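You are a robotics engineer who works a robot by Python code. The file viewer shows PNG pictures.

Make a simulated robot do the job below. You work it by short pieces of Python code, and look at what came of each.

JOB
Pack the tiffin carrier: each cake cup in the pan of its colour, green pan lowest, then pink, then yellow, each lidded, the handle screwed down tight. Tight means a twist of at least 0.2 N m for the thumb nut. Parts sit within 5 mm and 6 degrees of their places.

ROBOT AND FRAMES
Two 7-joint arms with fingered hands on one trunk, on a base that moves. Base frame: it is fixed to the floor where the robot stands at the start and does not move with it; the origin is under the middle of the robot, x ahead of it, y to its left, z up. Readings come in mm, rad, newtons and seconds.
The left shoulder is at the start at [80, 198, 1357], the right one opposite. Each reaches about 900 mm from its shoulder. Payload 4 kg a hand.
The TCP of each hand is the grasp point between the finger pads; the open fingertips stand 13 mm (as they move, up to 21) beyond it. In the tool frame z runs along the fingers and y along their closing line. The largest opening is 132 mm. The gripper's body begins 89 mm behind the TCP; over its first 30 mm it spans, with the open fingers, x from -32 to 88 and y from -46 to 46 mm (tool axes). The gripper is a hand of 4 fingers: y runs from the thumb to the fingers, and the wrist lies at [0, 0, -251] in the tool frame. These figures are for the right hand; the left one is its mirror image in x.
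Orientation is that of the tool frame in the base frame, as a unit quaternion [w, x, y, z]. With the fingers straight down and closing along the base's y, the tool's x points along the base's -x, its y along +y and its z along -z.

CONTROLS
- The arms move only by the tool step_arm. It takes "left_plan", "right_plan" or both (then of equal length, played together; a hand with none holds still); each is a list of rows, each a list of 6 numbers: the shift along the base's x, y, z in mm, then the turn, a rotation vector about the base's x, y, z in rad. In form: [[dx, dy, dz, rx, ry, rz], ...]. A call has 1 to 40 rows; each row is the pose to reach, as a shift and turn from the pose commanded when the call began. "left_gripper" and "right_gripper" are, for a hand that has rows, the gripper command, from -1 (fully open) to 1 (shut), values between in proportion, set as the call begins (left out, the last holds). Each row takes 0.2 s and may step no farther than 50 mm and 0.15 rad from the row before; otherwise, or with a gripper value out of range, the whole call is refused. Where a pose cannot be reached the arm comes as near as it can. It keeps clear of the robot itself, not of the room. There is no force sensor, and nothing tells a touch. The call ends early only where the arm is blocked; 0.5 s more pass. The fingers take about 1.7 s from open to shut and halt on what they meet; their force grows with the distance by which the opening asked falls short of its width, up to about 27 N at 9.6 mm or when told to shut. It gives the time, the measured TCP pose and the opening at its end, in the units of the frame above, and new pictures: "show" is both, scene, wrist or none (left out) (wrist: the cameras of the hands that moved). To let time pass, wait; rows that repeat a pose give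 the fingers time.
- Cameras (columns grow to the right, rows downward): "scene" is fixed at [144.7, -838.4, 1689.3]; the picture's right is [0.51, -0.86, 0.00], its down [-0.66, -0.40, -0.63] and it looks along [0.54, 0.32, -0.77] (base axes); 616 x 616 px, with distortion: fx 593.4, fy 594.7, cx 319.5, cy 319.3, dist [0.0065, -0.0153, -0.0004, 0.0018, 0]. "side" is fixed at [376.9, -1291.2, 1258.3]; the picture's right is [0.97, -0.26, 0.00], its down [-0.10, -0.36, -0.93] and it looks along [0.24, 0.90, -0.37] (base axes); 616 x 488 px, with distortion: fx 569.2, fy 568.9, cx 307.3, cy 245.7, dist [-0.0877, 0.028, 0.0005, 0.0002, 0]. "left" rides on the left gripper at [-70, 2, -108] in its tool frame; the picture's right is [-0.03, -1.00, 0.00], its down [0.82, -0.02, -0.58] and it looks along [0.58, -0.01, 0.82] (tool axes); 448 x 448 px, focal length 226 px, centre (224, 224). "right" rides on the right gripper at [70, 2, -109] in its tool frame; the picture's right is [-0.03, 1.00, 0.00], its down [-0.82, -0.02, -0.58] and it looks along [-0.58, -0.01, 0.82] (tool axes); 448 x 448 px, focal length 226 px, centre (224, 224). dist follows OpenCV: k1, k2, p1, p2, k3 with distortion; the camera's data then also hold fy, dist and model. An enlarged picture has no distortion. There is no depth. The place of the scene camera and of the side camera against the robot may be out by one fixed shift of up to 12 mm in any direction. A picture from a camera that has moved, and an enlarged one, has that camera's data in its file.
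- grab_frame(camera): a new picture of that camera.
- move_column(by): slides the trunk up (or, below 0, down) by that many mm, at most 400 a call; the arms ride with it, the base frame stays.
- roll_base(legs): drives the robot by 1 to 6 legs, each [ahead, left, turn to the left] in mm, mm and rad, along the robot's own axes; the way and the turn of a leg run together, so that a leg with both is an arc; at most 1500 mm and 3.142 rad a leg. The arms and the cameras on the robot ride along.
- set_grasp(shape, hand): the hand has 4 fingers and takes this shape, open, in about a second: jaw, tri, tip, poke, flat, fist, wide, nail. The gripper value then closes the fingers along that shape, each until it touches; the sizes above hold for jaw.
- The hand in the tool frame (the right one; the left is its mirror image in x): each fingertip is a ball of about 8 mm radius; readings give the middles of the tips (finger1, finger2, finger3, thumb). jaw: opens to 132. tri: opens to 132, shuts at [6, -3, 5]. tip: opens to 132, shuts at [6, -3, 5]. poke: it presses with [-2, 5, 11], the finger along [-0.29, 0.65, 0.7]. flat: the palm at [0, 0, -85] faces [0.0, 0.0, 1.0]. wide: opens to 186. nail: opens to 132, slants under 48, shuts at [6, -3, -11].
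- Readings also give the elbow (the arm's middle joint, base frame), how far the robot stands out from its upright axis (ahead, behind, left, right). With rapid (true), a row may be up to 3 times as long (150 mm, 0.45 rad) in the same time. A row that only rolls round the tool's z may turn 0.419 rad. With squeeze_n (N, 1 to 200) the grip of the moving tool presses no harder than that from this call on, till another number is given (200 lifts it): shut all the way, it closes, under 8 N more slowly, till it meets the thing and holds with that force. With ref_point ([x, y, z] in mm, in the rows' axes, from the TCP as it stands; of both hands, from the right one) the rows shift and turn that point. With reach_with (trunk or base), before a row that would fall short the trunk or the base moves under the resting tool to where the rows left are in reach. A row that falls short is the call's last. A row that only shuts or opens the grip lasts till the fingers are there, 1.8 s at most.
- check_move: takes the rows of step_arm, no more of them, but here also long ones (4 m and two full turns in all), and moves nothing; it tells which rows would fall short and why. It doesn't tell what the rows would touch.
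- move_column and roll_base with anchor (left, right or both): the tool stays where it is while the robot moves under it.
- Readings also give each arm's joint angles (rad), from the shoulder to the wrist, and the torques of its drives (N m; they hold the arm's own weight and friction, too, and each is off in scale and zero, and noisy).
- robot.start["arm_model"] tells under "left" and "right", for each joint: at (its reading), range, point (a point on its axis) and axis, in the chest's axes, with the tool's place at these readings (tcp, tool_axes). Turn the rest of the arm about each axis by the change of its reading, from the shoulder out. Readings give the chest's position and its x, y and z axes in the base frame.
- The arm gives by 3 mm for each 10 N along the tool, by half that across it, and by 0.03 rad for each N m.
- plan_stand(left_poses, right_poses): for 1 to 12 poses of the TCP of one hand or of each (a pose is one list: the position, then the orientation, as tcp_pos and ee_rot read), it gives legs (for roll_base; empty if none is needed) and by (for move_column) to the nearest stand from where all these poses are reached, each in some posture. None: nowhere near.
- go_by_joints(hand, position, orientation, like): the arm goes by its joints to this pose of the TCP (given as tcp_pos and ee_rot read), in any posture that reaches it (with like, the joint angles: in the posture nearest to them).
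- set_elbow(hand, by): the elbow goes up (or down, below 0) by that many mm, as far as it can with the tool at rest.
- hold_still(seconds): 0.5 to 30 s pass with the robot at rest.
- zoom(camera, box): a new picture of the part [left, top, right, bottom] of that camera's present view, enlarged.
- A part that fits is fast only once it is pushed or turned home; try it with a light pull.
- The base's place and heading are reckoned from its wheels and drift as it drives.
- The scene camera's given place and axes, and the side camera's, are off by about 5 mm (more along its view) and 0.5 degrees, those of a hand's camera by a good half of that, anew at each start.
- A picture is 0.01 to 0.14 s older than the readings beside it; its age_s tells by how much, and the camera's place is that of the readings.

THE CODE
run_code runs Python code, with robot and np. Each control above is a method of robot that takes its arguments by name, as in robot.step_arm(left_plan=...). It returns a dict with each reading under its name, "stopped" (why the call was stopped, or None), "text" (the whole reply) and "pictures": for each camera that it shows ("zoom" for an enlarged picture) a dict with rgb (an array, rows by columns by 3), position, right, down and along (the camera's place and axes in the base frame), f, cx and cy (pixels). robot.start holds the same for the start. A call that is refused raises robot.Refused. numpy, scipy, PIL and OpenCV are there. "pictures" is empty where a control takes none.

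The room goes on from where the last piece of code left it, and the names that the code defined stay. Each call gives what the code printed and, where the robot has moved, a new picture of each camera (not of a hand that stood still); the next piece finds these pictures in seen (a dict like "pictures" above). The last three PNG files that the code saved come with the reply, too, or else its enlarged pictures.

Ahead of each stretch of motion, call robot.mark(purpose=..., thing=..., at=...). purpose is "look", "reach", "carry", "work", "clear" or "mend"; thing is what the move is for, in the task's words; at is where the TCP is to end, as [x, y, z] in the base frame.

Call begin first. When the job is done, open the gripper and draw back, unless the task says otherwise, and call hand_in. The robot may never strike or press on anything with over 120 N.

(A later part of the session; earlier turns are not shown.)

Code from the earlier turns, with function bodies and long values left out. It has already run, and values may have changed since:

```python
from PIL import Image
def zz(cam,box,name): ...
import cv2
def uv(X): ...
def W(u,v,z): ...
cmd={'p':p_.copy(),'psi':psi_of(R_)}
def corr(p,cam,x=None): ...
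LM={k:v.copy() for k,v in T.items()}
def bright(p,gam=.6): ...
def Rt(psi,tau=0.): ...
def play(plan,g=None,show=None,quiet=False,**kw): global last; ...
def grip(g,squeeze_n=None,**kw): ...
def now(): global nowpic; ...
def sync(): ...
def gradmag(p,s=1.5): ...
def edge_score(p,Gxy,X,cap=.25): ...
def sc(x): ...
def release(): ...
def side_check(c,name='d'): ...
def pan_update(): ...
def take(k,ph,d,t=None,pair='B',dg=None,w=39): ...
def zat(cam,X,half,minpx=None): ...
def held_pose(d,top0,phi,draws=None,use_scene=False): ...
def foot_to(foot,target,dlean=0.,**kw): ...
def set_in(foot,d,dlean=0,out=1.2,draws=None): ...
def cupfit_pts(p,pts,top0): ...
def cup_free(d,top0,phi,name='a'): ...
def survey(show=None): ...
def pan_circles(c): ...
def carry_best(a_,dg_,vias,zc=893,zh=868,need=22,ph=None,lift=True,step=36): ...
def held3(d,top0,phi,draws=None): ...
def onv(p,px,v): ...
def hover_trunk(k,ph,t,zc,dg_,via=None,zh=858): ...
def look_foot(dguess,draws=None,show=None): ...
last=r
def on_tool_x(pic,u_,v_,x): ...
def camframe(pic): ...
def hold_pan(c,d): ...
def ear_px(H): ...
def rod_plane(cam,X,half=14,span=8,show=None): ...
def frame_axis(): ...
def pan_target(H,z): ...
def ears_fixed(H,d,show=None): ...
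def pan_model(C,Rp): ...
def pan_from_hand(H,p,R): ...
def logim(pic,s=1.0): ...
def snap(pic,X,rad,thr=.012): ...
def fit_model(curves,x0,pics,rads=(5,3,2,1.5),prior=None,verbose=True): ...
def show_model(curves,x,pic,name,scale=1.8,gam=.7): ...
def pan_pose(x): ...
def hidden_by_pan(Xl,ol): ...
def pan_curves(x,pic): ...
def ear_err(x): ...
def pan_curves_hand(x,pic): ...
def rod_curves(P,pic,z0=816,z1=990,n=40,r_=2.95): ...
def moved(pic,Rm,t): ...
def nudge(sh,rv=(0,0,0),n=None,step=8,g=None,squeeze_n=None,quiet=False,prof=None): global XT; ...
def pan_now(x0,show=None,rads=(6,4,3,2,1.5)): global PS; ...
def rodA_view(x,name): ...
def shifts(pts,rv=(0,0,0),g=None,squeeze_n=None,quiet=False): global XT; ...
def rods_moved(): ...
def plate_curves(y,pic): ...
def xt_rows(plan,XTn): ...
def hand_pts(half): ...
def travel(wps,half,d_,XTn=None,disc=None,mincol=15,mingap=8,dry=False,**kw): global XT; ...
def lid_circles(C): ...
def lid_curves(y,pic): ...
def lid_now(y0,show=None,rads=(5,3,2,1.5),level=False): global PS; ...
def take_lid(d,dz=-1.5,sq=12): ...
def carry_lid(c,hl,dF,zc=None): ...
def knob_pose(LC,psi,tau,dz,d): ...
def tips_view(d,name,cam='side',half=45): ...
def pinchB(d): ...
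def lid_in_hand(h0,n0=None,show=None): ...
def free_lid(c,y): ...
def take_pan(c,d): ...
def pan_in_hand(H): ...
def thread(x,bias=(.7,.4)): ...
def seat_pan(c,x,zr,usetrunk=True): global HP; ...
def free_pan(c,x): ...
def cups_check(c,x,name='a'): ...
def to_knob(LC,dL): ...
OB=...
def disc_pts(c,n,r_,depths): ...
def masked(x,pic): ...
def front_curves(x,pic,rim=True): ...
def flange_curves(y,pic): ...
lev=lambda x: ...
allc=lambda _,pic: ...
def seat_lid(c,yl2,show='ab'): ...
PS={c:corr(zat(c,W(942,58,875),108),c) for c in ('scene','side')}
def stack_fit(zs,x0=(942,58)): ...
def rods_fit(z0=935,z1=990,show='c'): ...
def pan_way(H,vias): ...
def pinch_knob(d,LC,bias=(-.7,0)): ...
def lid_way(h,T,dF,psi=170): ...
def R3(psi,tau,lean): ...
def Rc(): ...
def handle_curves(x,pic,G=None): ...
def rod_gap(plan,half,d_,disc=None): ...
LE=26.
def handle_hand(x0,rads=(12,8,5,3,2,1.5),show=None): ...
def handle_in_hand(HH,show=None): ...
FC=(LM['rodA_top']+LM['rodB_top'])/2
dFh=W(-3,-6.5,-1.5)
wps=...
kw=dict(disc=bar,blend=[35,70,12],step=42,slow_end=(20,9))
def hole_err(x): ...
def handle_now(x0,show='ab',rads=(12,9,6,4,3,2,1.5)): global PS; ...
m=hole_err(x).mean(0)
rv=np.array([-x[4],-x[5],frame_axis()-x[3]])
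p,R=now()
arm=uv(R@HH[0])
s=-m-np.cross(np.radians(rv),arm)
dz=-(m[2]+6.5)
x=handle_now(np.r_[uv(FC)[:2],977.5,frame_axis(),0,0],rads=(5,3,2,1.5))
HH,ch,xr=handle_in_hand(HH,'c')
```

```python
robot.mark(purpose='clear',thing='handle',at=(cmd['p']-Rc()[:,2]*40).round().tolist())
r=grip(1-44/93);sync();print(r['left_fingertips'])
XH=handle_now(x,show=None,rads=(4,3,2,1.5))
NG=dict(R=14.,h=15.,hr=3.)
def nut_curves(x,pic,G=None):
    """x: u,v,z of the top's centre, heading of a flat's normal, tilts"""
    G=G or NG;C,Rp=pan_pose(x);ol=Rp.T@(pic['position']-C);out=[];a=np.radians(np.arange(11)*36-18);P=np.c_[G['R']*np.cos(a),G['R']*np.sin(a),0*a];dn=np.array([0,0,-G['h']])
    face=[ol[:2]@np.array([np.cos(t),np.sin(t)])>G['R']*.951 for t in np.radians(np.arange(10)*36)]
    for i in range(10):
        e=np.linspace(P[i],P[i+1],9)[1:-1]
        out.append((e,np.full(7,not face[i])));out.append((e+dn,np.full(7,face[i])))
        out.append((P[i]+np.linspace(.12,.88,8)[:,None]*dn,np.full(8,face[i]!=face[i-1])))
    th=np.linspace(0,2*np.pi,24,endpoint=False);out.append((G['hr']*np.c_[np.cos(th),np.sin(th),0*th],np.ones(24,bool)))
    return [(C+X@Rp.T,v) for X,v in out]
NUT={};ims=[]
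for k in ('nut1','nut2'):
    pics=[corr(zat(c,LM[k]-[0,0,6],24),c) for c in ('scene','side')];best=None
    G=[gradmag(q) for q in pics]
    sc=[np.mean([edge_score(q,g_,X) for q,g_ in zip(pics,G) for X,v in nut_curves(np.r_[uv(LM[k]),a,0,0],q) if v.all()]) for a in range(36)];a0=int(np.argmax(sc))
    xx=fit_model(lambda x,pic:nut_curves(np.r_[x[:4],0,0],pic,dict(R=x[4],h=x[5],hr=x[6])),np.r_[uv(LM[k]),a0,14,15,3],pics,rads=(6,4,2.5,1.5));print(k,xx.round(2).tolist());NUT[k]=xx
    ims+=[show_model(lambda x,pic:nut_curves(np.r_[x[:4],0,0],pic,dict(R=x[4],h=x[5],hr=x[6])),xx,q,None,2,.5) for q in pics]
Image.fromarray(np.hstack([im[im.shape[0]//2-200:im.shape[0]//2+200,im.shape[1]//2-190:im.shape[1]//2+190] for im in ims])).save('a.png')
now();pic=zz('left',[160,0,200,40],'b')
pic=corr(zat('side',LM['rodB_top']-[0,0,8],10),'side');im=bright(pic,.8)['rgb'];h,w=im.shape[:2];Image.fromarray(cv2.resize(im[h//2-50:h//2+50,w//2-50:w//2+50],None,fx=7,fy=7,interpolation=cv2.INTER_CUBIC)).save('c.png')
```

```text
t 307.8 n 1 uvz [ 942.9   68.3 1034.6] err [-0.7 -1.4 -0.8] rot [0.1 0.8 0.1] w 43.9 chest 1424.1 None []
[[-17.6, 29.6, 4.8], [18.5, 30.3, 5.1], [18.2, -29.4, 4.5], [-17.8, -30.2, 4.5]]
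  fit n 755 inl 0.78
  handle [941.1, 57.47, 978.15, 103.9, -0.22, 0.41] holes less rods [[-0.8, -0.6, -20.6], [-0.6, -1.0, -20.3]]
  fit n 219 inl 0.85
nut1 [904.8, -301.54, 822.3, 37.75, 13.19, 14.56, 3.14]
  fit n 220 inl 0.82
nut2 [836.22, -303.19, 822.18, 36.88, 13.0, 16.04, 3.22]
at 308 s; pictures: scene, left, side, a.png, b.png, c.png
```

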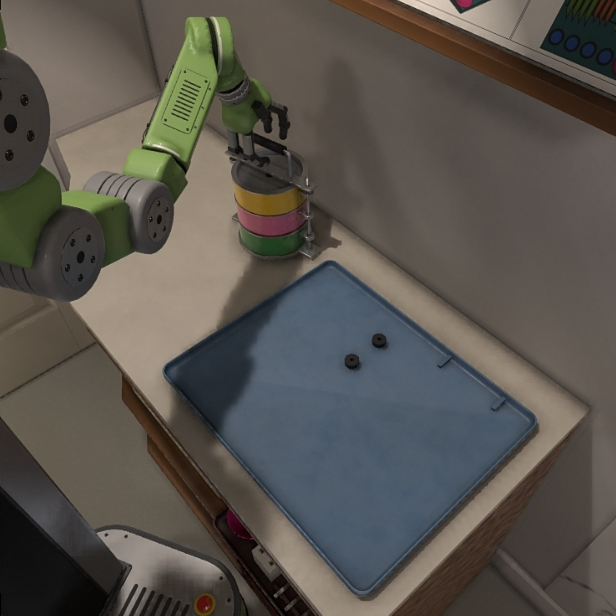

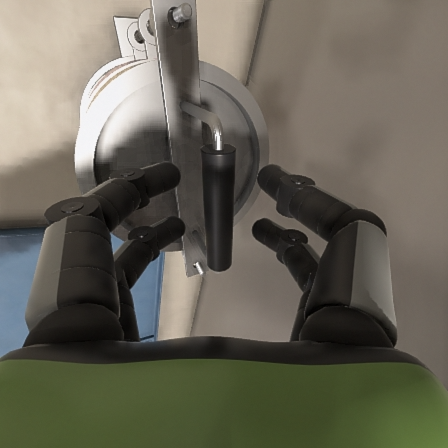

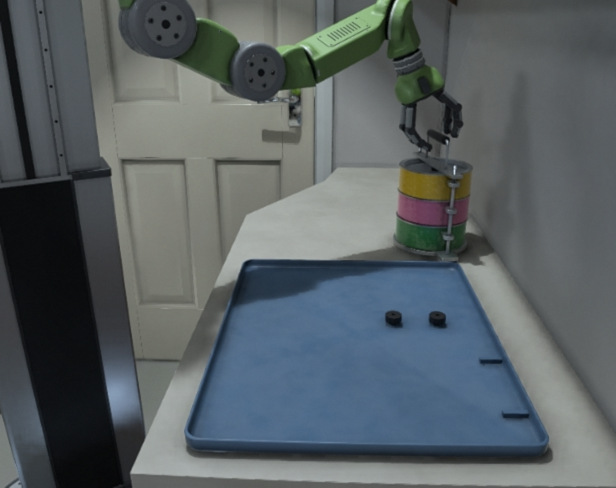

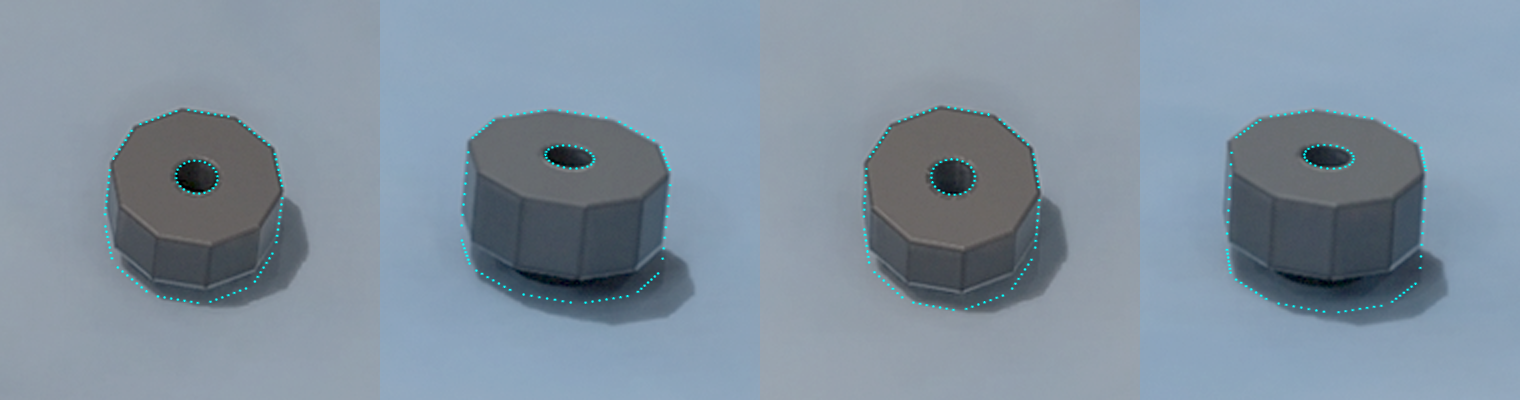

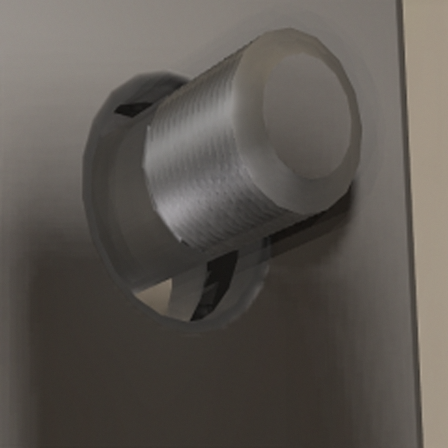

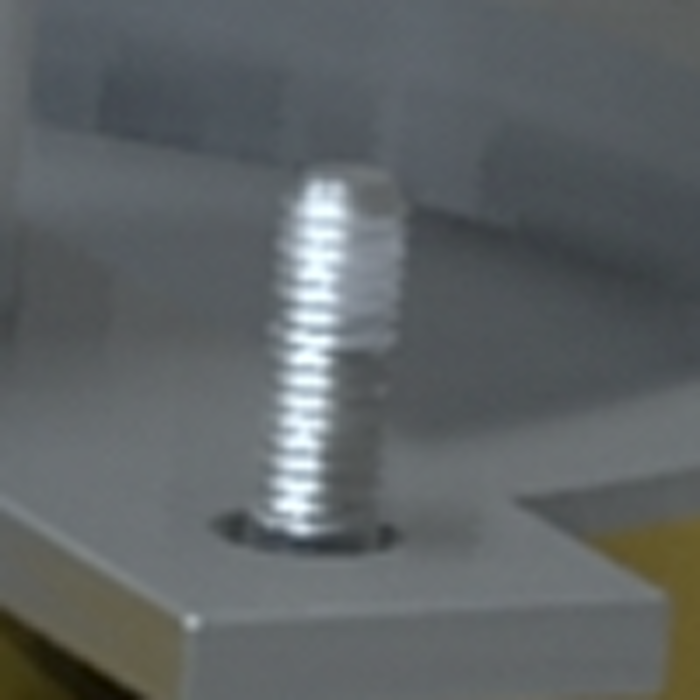

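```python
NG=dict(R=13.1,h=11.,hr=3.15)
for k in NUT:
    pics=[corr(zat(c,LM[k]-[0,0,6],24),c) for c in ('scene','side')]
    xx=fit_model(lambda x,pic:nut_curves(np.r_[x[:4],0,0],pic,dict(R=x[4],h=x[5],hr=x[6])),np.r_[NUT[k][:4],13.1,11,3.15],pics,rads=(3,2,1.5));print(k,xx.round(2).tolist());NUT[k]=xx
for k in [k for k in OB if k.startswith('grip')]: OB.pop(k)
Ch,Rh=pan_pose(XH)
for i,s in enumerate(np.linspace(-40,40,17)): OB['grip%d'%i]=[Ch+Rh[:,0]*s,8.8,1041]
for s in (-1,1): OB['post%d'%s]=[Ch+Rh[:,0]*s*50,4,1035];OB['end%d'%s]=[Ch+Rh[:,0]*s*94,15,978.2]
def nut_tcp(top,psi,pair,depth=5.):
    return top-[0,0,depth]-Rt(psi,0)@np.array([17.9 if pair=='B' else -18.3,0,4.8])
N1=W(*NUT['nut1'][:3]);dN=W(1,-2.5,1.2);P=nut_tcp(N1,163.7,'A')-dN
SKIP={'nut1'};FROM={k:3 for k in OB if k.startswith(('grip','post'))}
p1=cmd['p']-Rc()[:,2]*48;t=uv(P)
wps=[(p1,cmd['psi'],0,LE),(W(880,-110,1055),125,0,16),(P+[0,0,75],163.7,0,0),(P+[0,0,20],163.7,0,0)]
kw=dict(blend=[22,60,30],step=46)
travel(wps,[25,30],W(-1.5,-6,-1.5),(0,0),dry=True,**kw)
```

```text
  fit n 220 inl 0.94
nut1 [904.76, -301.57, 822.32, 37.23, 13.2, 11.08, 3.14]
  fit n 220 inl 0.89
nut2 [836.04, -303.09, 822.12, 34.92, 13.08, 11.14, 3.19]
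  rows 15 {'col': 76.0, 'err': 0.0, 'speed': 1.18, 'q6': 2.35, 'elbow': 1151.0} rod gap ((26.2, 'grip0', 3), 82.5, [(26.2, 'grip4', 3), (26.3, 'grip3', 3)]) every row is in reach
at 308 s; pictures: scene, side, 3149_zoom.png, 3151_zoom.png, 3153_zoom.png
```

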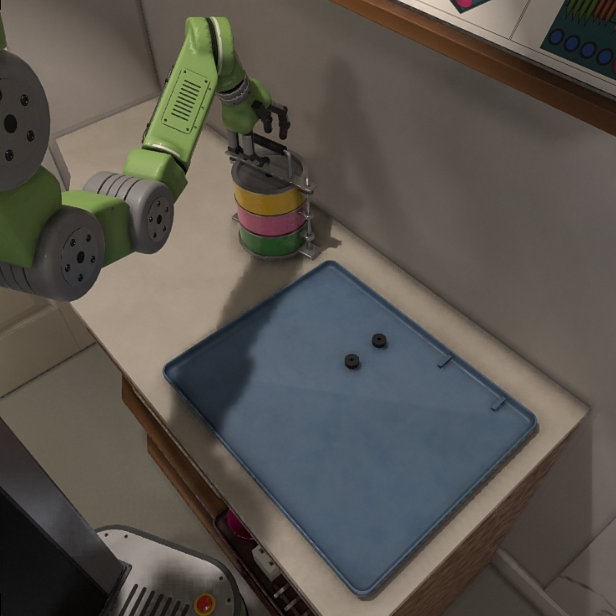

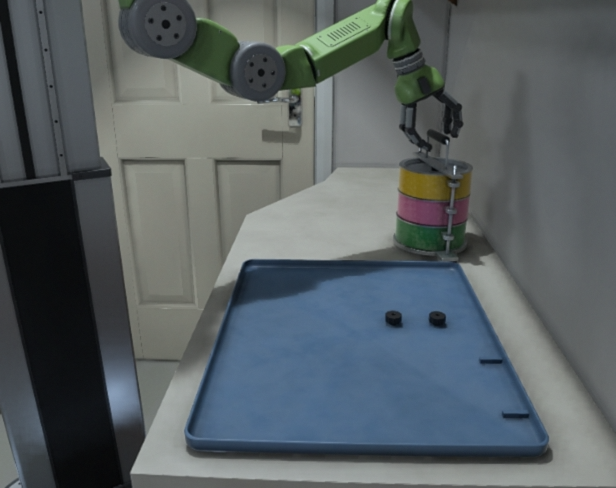

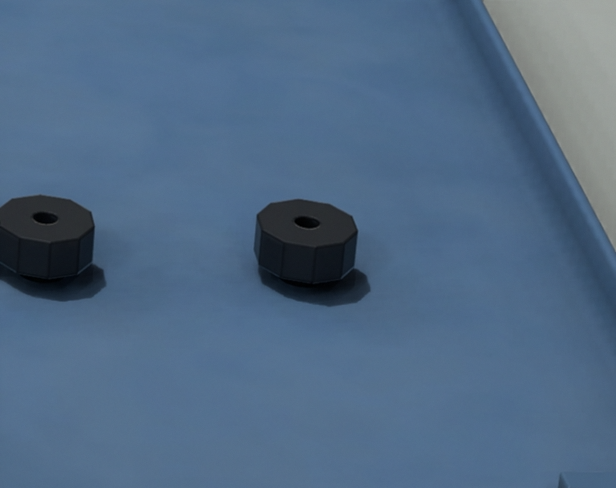

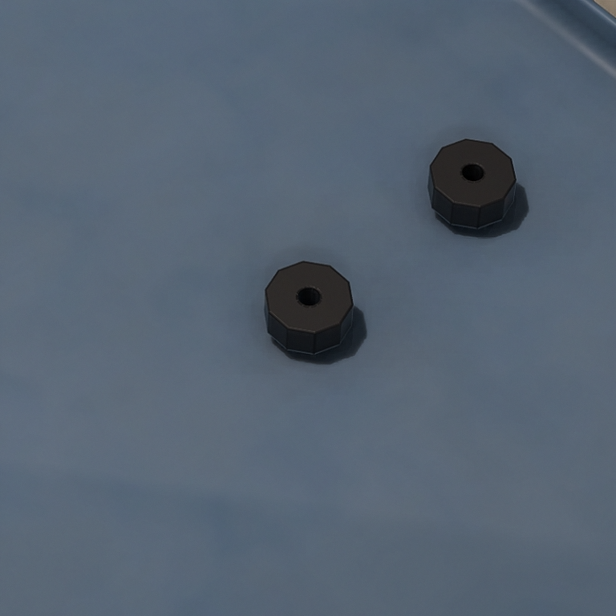

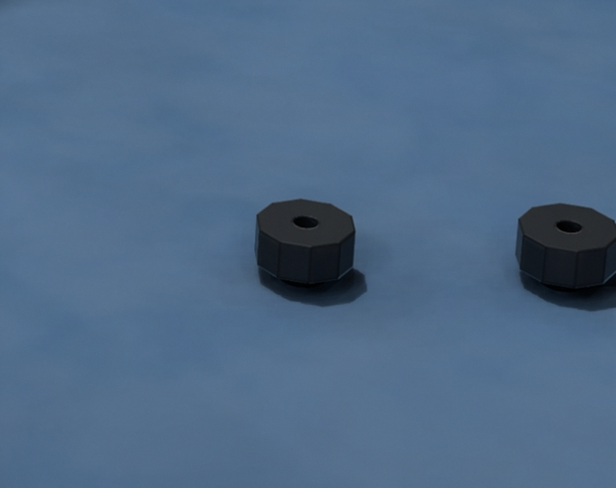

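```python
robot.mark(purpose='reach',thing='thumb nut',at=(P+dN).round().tolist())
travel(wps,[25,30],W(-1.5,-6,-1.5),(0,0),**kw);FROM={}
def nut_hand(x0,show=None,free=False,rads=(22,14,8,5,3,2),pz=0):
    """the nut in the hand camera, in the arm's reported frame"""
    now();pic=corr(zat('left',W(*x0[:3])-[0,0,5],24),'left')
    pr=lambda x:np.r_[(x[4:6]-x0[4:6])*(.3 if free else 30),(x[2]-x0[2])*pz]
    x=fit_model(nut_curves,x0,[pic],rads=rads,prior=pr)
    if show: show_model(nut_curves,x,pic,show,1.6,.5)
    return x
def in_tool(x):
    p,R=now();C,Rp=pan_pose(x);return R.T@(C-p),R.T@Rp
xn=nut_hand(np.r_[uv(N1-dN),NUT['nut1'][3],0,0],'a');d=N1-W(*xn[:3]);print(xn.round(2).tolist(),uv(d),in_tool(xn)[0],last['left_fingertips'])
tips_view(d,'b');tips_view(d,'c','scene')
```

```text
rows 15 {'col': 76.0, 'err': 0.0, 'speed': 1.18, 'q6': 2.35, 'elbow': 1151.0} rod gap ((26.2, 'grip0', 3), 82.5, [(26.2, 'grip4', 3), (26.3, 'grip3', 3)]) every row is in reach
t 312.0 n 15 uvz [ 923.5 -305.   842.8] err [ 2.1 -0.8  1.9] rot [ 0.3 -0.3 -0.2] w 44.6 chest 1423.2 None []
  servo [ 1.  -0.2 -1.6] col 163 [0.83, 0.36, 0.25, 0.91, 2.56, 1.82, 0.92]
  fit n 113 inl 0.76
[905.25, -298.98, 820.54, 37.44, 0.0, -0.0] [-0.5 -2.6  1.8] [-18.   -0.2  18.8] [[-17.6, 29.6, 4.8], [18.5, 30.3, 5.1], [18.2, -29.4, 4.5], [-17.8, -30.2, 4.5]]
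at 312 s; pictures: scene, left, side, a.png, b.png, c.png
```

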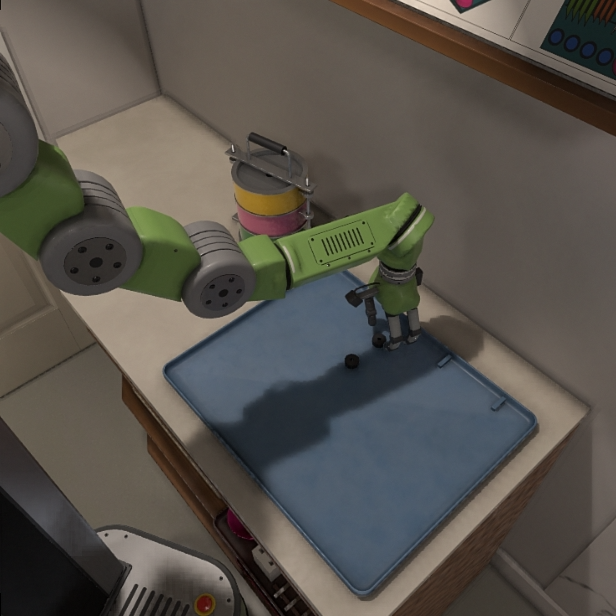

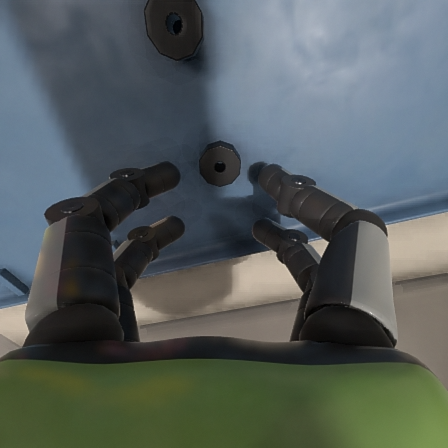

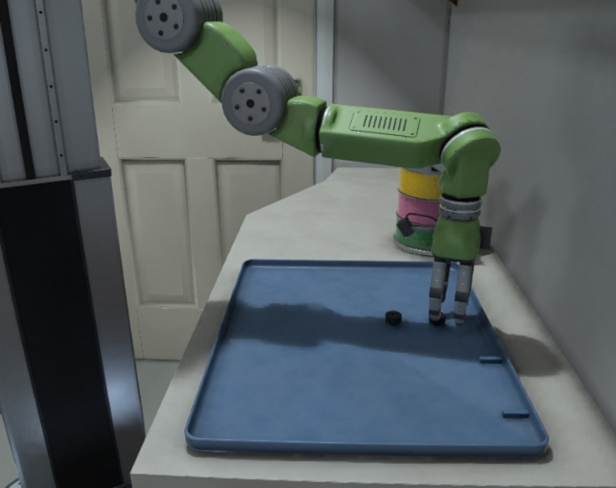

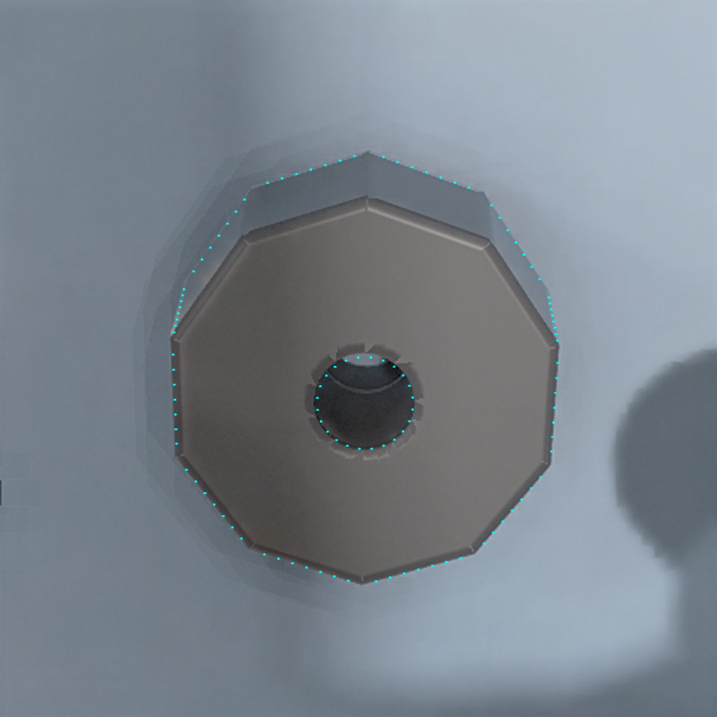

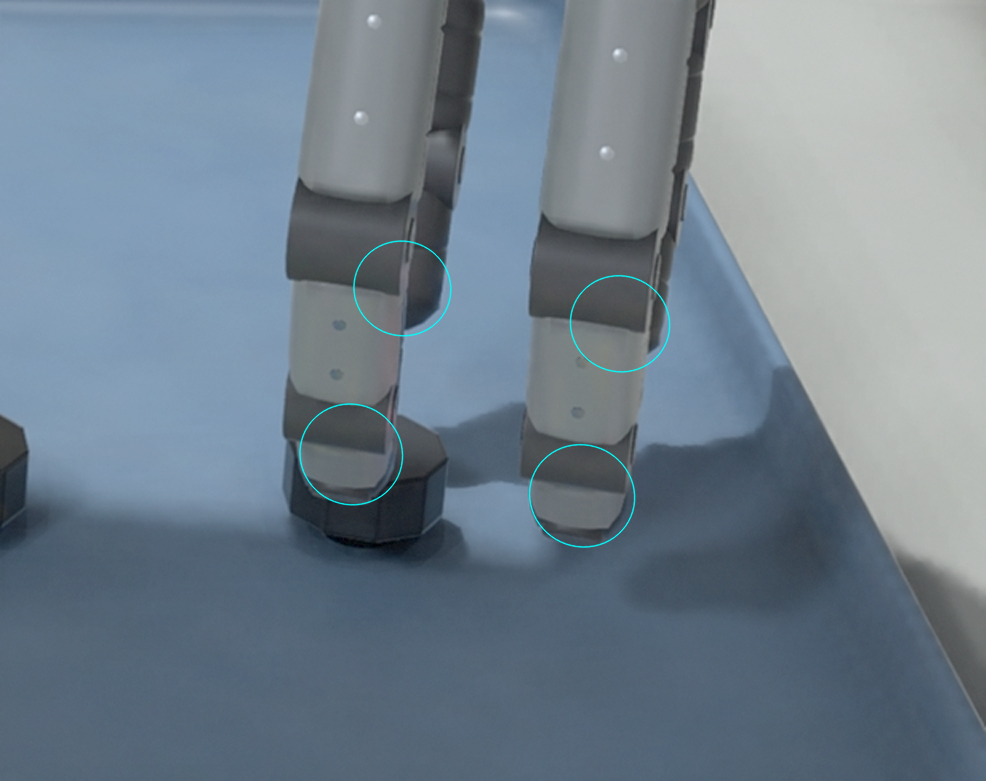

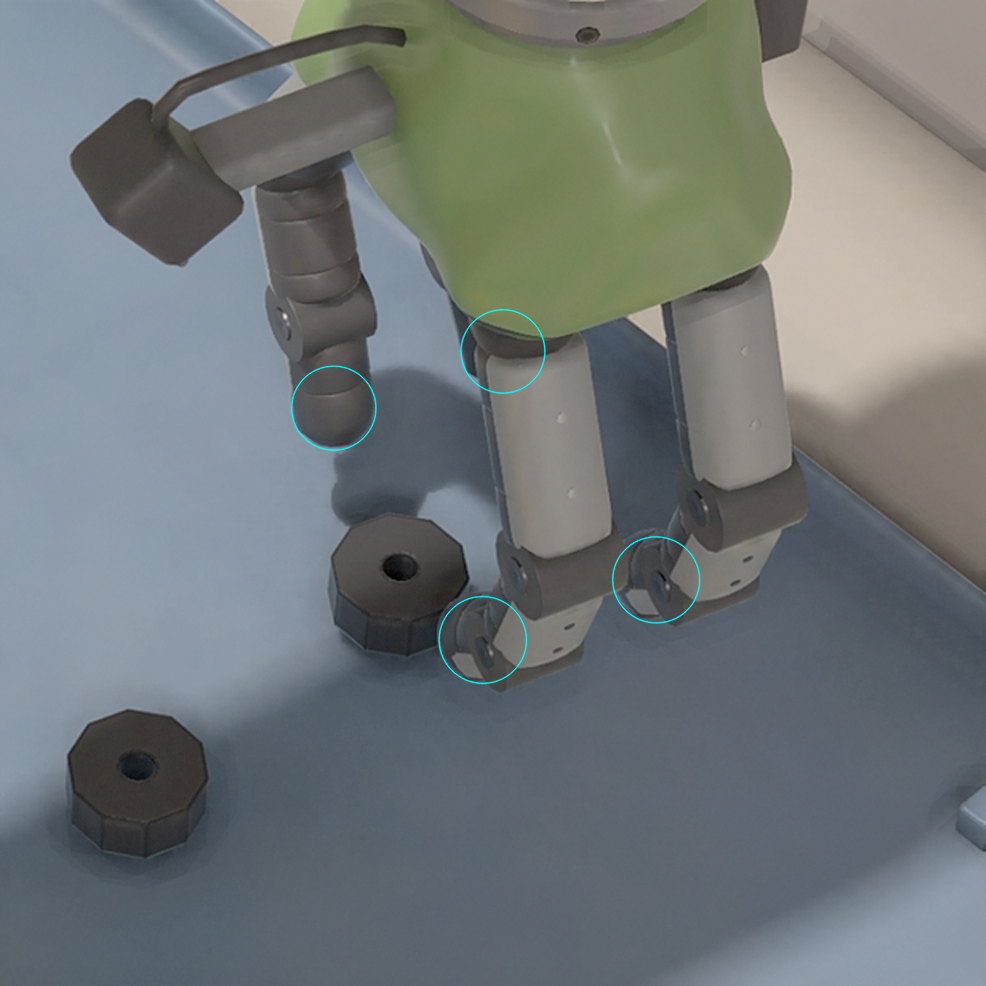

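```python
shifts([(-.3,0,z) for z in (-7,-13.5,-17.7,-19.5)])
xn=nut_hand(np.r_[xn[:4],0,0]);h,_=in_tool(xn);print(h)
if abs(h[0]+18.2)<1.6 and abs(h[1])<2.5 and abs(h[2])<2:
    r=grip(1,squeeze_n=9);sync();print(r['left_fingertips'],r['time_s'])
    xn=nut_hand(xn,'a',free=True,rads=(14,8,5,3,2));HN=in_tool(xn);print(xn.round(2).tolist(),HN[0])
    zz('left',[150,110,290,250],'b')
```

```text
t 313.0 n 4 uvz [ 922.  -305.4  820.7] err [-0.1 -1.   0.9] rot [ 0.3 -0.2 -0.2] w 44.6 chest 1423.2 None []
  servo [-1.1 -0.4  1. ] [0.68, 13.51, 9.9, 6.91, 0.0, 0.08, 0.08]
  fit n 113 inl 0.73
[-16.8   0.3  -1.9]
t 314.5 n 1 uvz [ 922.2 -305.3  821.1] err [ 1.3 -0.5  0.2] rot [ 0.3 -0.2 -0.2] w 19.6 chest 1423.2 None []
[[-17.8, 19.7, 5.9], [18.1, 10.8, 5.6], [18.3, -13.5, 4.9], [-17.3, -20.9, 5.5]] 314.5
  fit n 113 inl 0.73
[904.81, -299.64, 822.99, 37.71, -0.63, -0.97] [-17.1  -0.4  -1.7]
at 315 s; pictures: scene, left, side, a.png, b.png
```

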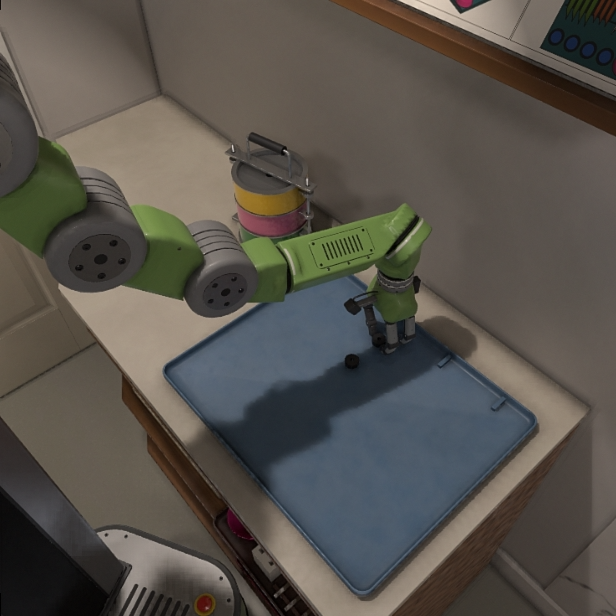

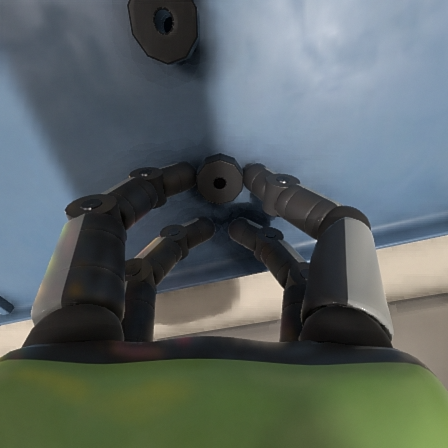

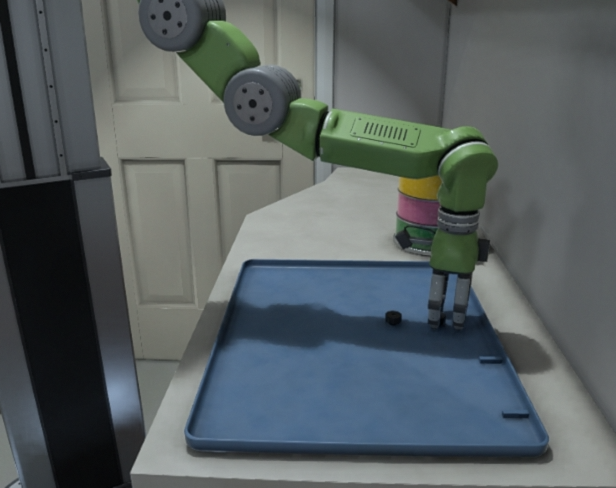

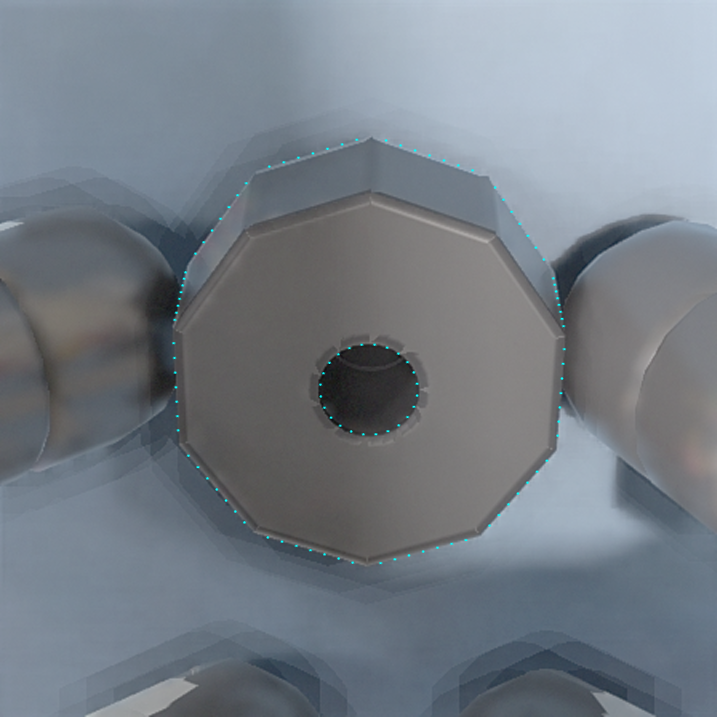

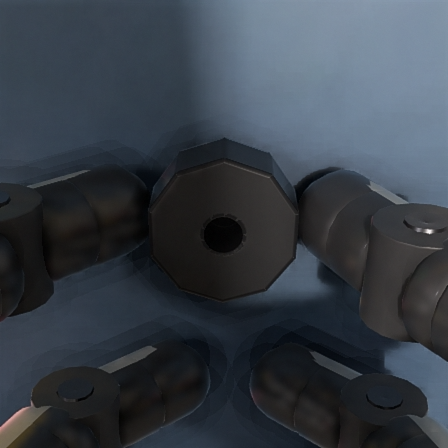

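```python
NG=dict(R=13.25,h=11.1,hr=3.3)
xn=nut_hand(xn,free=True,rads=(5,3,2));HN=in_tool(xn);print(HN[0])
def nut_in_hand(HN,show=None,rads=(14,8,5,3,2)):
    p,R=now();C=p+R@HN[0];Rp=R@HN[1]
    x0=np.r_[uv(C),np.degrees(np.arctan2(*uv(Rp[:,0])[[1,0]])),np.degrees(-uv(Rp[:,2])[1]),np.degrees(uv(Rp[:,2])[0])]
    x=nut_hand(x0,show,free=True,rads=rads);H=in_tool(x);print('  nut in hand',H[0].round(2).tolist(),'change',(x-x0).round(2).tolist(),'tilt',x[4:].round(1));return H,x
robot.mark(purpose='carry',thing='thumb nut',at=(LM['rodB_top']+[0,0,14]).round().tolist())
r=shifts([(0,0,4),(0,0,12)]);print(r['left_fingertips'])
HN,xn=nut_in_hand(HN,'a')
def nut_fixed(x0,show=None,rads=(9,6,4,2.5,1.5),cams=('scene','side')):
    pics=[corr(zat(c,W(*x0[:3])-[0,0,8],30),c) for c in cams]
    x=fit_model(nut_curves,x0,pics,rads=rads,prior=lambda x:np.r_[(x[4:6]-x0[4:6])*3,(x[3]-x0[3])*.3]);print('  nut',x.round(2).tolist())
    if show:
        ims=[show_model(nut_curves,x,q,None,2.4,.55) for q in pics];Image.fromarray(np.hstack([im[im.shape[0]//2-330:im.shape[0]//2+330,im.shape[1]//2-300:im.shape[1]//2+300] for im in ims])).save(show+'.png')
    return x
xf=nut_fixed(np.r_[xn[:3]+uv(d),xn[3:]],'b')
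dB=W(-1.5,-5.5,-1.2);Pt=LM['rodB_top']+[0,0,15.4+6]-Rt(170,0)@HN[0]-dB;c=uv(cmd['p']);t=uv(Pt)
wps=[(W(c[0]+3,c[1]+12,c[2]+70),164,0,0),(W(t[0]-6,t[1]-85,t[2]+16),169,0,0),(W(t[0],t[1]-10,t[2]+9),170,0,0),(Pt,170,0,0)]
nutp=disc_pts(HN[0],HN[1][:,2],(13.3,13.3,8,2),(0,11,15.4,15.4));kw=dict(disc=nutp,blend=[40,45,8],step=42,slow_end=(15,8))
travel(wps,20,dB,(.3,0),dry=True,**kw)
```

```text
fit n 113 inl 0.82
[-16.4  -0.3  -0.3]
t 315.4 n 2 uvz [ 921.7 -304.8  833.2] err [ 0.6 -0.  -0.1] rot [ 0.3 -0.3 -0.2] w 14.2 chest 1423.2 None []
  servo [-0.4  0.5  0.1] [0.46, 14.07, 9.28, 6.31, -0.12, 0.19, 0.07]
[[-18.4, 13.8, 2.3], [17.8, 4.9, 4.9], [18.5, -8.3, 5.1], [-17.9, -16.1, 3.8]]
  fit n 69 inl 0.59
  nut in hand [-16.15, -0.87, -1.27] change [0.37, 0.43, 0.95, -3.66, -6.37, 7.85] tilt [-6.7  7.5]
  fit n 172 inl 0.62
  nut [904.47, -303.65, 835.8, 34.12, -14.02, 8.94]
  rows 14 {'col': 143.0, 'err': 0.0, 'speed': 0.63, 'q6': 2.39, 'elbow': 1148.0} rod gap ((1.8, 'post-1', 13), 25.1, [(2.4, 'grip0', 13), (5.1, 'rodB_top', 13)]) every row is in reach
at 316 s; pictures: scene, left, side, a.png, b.png
```

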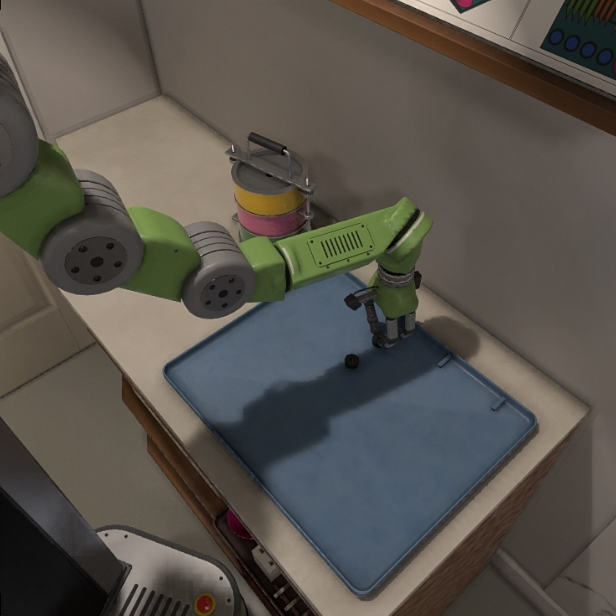

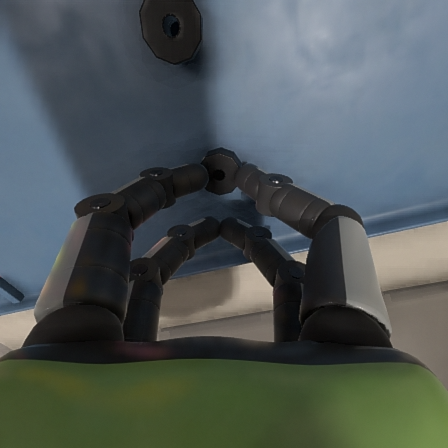

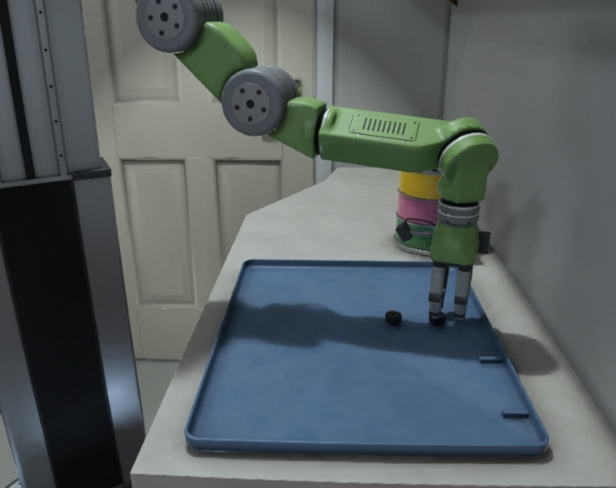

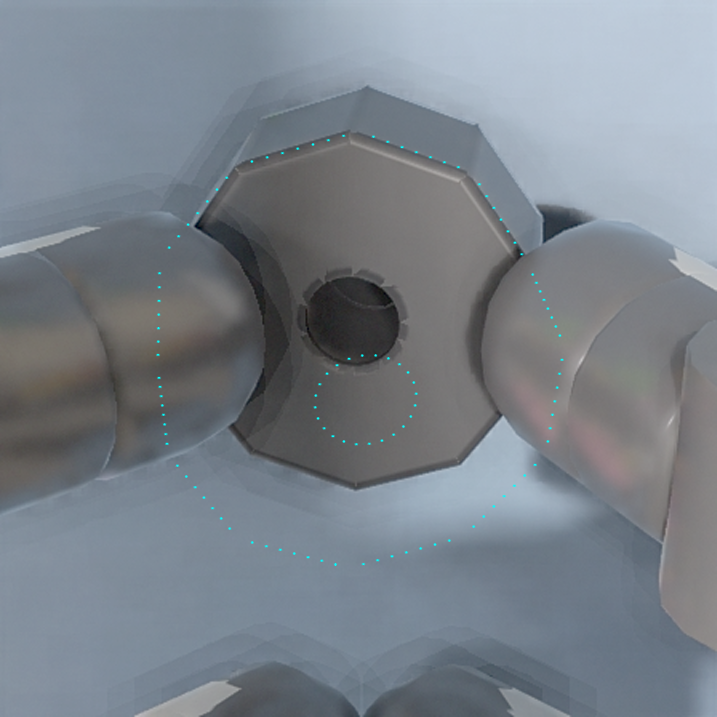

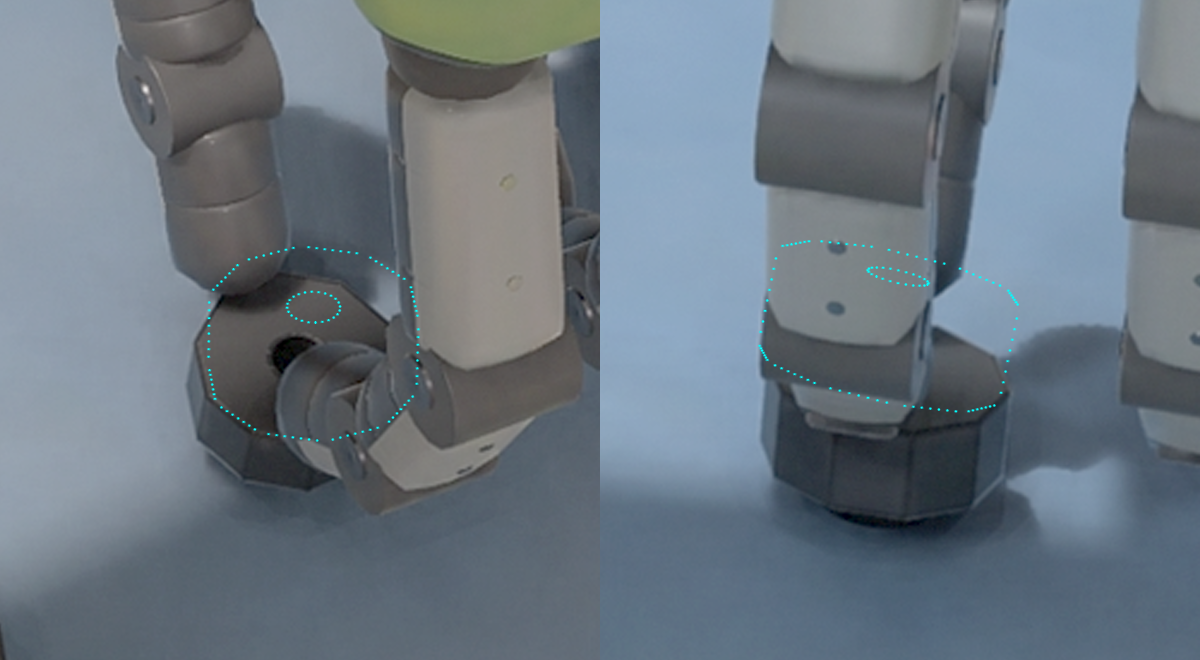

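```python
robot.mark(purpose='mend',thing='thumb nut',at=(cmd['p']-[0,0,12]).round().tolist())
r=grip(1-38/93);sync();print(r['left_fingertips'])
xn=nut_hand(np.r_[904.8,-299.6,821.5,37.5,0,0],'a');print(xn.round(2).tolist(),in_tool(xn)[0])
xf=nut_fixed(np.r_[904.8,-301.5,822.3,xn[3],0,0],'b')
```

```text
t 316.5 n 1 uvz [ 921.3 -305.6  833.5] err [ 0.6 -1.3  0. ] rot [ 0.3 -0.2 -0.2] w 38.3 chest 1423.2 None []
[[-18.4, 26.9, 4.4], [18.2, 26.7, 4.6], [17.5, -27.7, 6.4], [-17.6, -26.7, 4.7]]
  fit n 113 inl 0.83
[905.62, -297.66, 821.41, 39.88, 0.0, -0.0] [-15.5  -1.6  12.3]
  fit n 193 inl 0.74
  nut [905.33, -300.14, 822.48, 39.87, -0.7, 0.04]
at 317 s; pictures: scene, left, side, a.png, b.png
```

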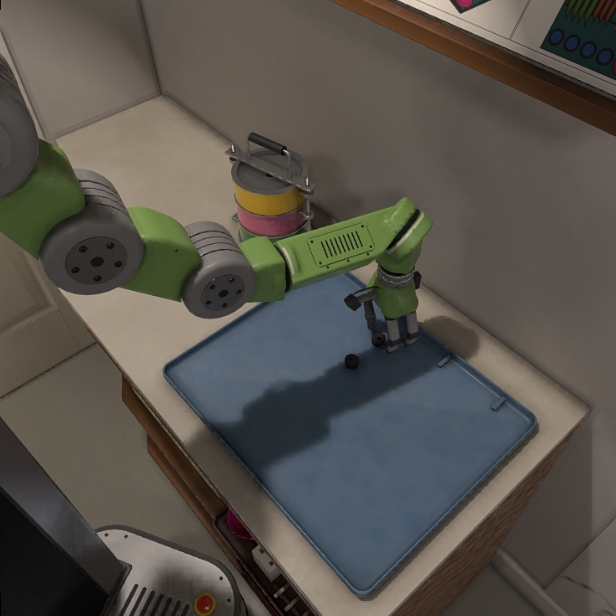

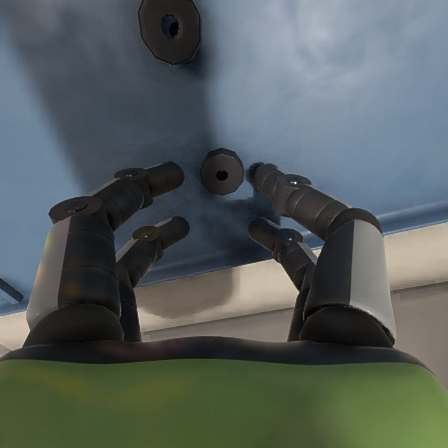

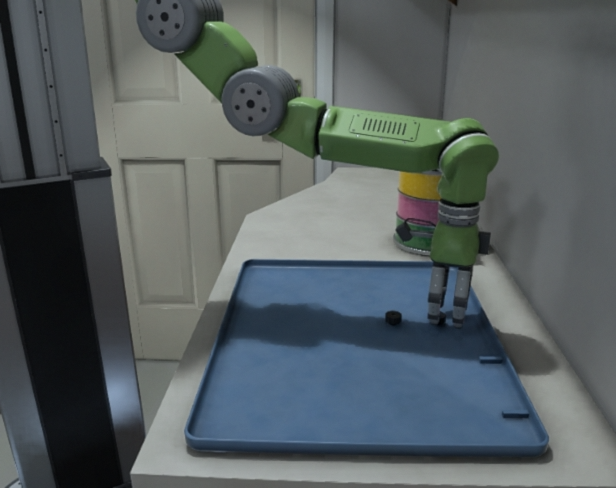

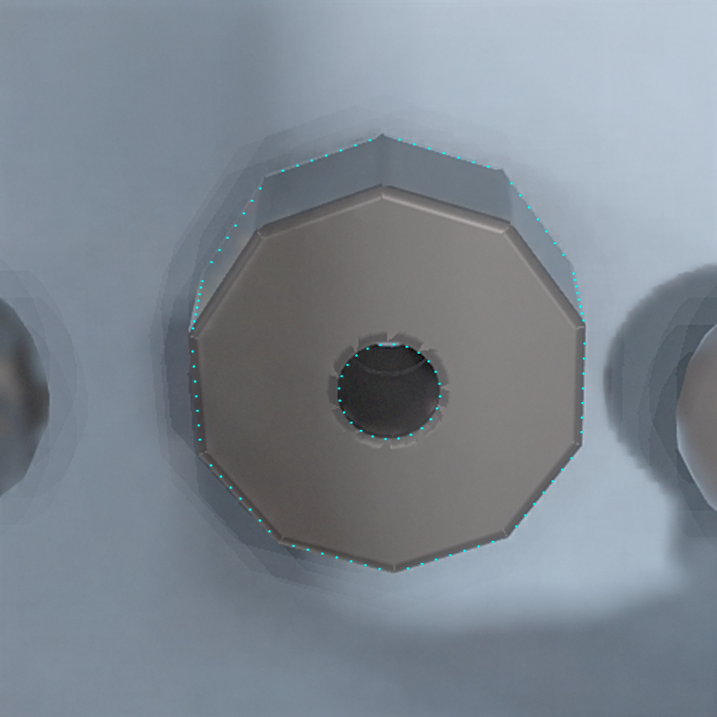

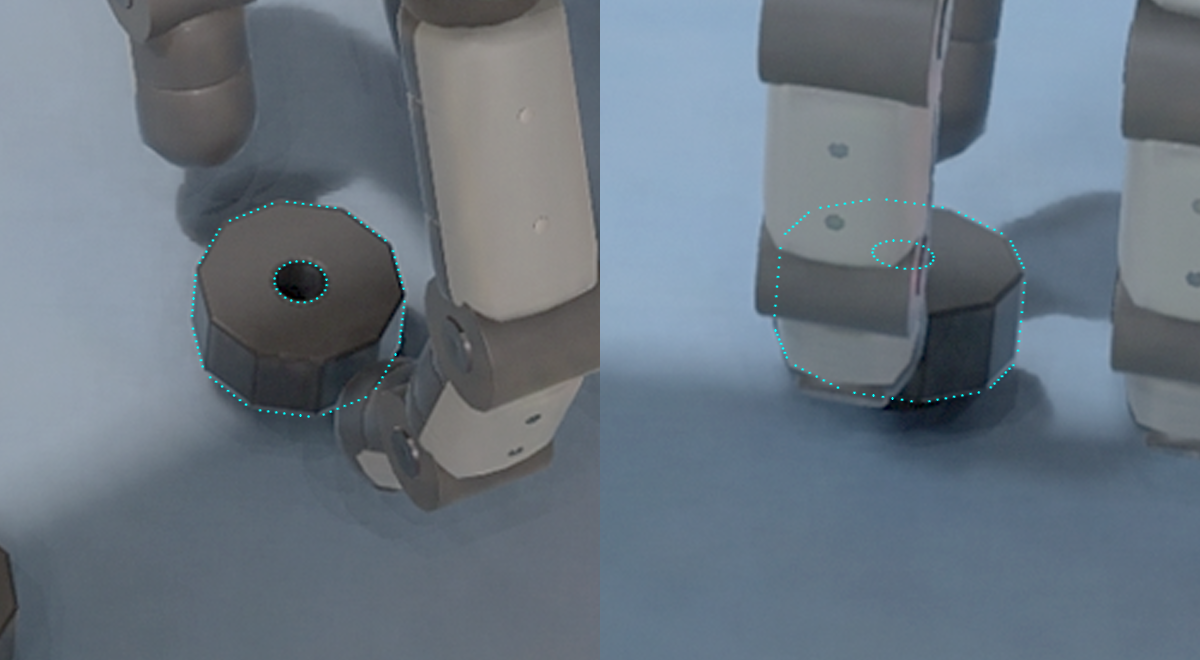

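```python
import inspect
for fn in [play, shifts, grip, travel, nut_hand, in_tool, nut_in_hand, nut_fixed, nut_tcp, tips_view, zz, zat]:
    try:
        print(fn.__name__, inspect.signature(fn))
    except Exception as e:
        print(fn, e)
print(cmd)
print({k:(v if k not in ('pictures','text') else '...') for k,v in last.items()})
```

```text
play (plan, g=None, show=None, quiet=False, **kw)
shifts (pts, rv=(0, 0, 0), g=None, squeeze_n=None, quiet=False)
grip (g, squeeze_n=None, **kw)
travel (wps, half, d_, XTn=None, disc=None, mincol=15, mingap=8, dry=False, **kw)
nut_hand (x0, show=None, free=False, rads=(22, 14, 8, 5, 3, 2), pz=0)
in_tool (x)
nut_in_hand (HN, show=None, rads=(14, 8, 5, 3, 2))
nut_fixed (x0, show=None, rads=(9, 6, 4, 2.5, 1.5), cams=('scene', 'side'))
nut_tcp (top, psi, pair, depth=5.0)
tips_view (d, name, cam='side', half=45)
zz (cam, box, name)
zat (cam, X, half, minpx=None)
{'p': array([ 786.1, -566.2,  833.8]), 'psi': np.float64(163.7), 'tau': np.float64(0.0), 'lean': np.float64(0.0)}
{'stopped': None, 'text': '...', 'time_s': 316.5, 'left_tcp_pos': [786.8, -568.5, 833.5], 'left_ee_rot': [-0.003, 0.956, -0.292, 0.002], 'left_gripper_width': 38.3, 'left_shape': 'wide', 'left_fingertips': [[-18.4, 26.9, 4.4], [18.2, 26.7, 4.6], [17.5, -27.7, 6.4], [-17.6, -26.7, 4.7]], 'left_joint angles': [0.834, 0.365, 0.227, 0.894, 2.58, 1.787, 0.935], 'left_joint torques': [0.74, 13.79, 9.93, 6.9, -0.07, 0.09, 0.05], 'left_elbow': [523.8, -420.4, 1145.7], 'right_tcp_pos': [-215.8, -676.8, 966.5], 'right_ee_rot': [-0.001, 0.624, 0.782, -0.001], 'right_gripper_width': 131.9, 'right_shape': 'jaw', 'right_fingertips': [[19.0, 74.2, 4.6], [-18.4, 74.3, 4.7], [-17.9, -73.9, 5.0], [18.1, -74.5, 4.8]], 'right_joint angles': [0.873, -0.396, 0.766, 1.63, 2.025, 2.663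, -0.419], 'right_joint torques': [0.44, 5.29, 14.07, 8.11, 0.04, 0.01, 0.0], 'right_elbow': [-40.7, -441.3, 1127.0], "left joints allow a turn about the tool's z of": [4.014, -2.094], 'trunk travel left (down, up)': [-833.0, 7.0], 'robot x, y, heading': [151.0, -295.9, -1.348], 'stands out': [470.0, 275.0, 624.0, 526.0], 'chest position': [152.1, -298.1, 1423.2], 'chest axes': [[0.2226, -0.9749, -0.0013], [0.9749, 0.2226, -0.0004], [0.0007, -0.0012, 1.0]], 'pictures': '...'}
at 317 s; pictures: none, as the robot has not moved
```

```python
x=nut_hand([905.6,-297.7,821.4,39.9,0,0],show='a')
print(x, in_tool(x))
print(tips_view(last,'b','side',45))
print(tips_view(last,'c','scene',45))
```

```text
fit n 113 inl 0.8
[ 905.7 -297.7  821.3   39.9    0.    -0. ] (array([-15.4,  -1.6,  12.4]), array([[ 0.6, -0.8,  0. ],
       [-0.8, -0.6, -0. ],
       [ 0. ,  0. , -1. ]]))
Traceback (most recent call last):
  File "code180", line 3, in <module>
    print(tips_view(last,'b','side',45))
          ~~~~~~~~~^^^^^^^^^^^^^^^^^^^^
  File "code126", line 10, in tips_view
    p,R=now();T=p+d+np.array(last['left_fingertips'])@R.T;pic=corr(zat(cam,T.mean(0),half),cam)
                ~^~
TypeError: unsupported operand type(s) for +: 'float' and 'dict'
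at 317 s; pictures: a.png
```

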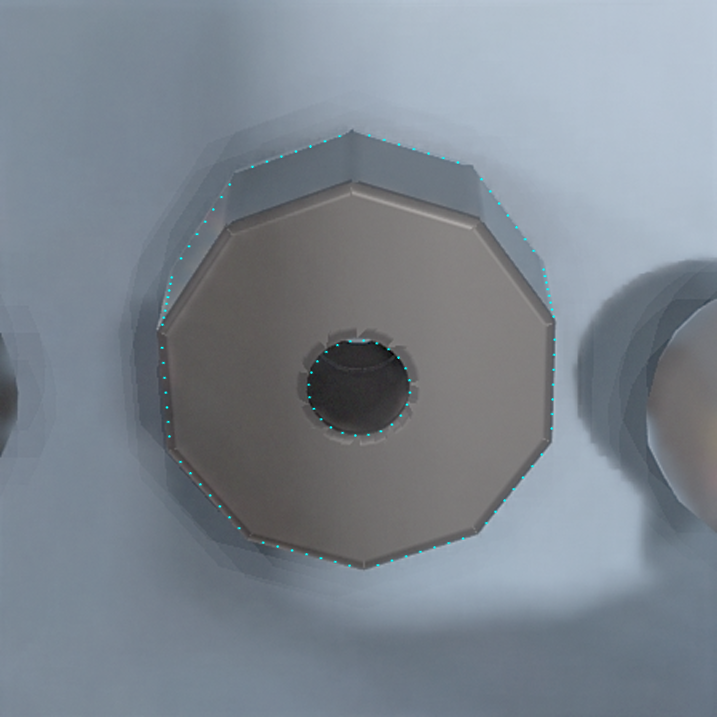

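```python
p,R=now()
print(uv(p), nut_tcp(x[:3],165.9,'A',5.3) if True else None)
```

```text
[ 920.  -303.6  833.8] [ 921.2 -307.2  820.8]
at 317 s; pictures: none, as the robot has not moved
```

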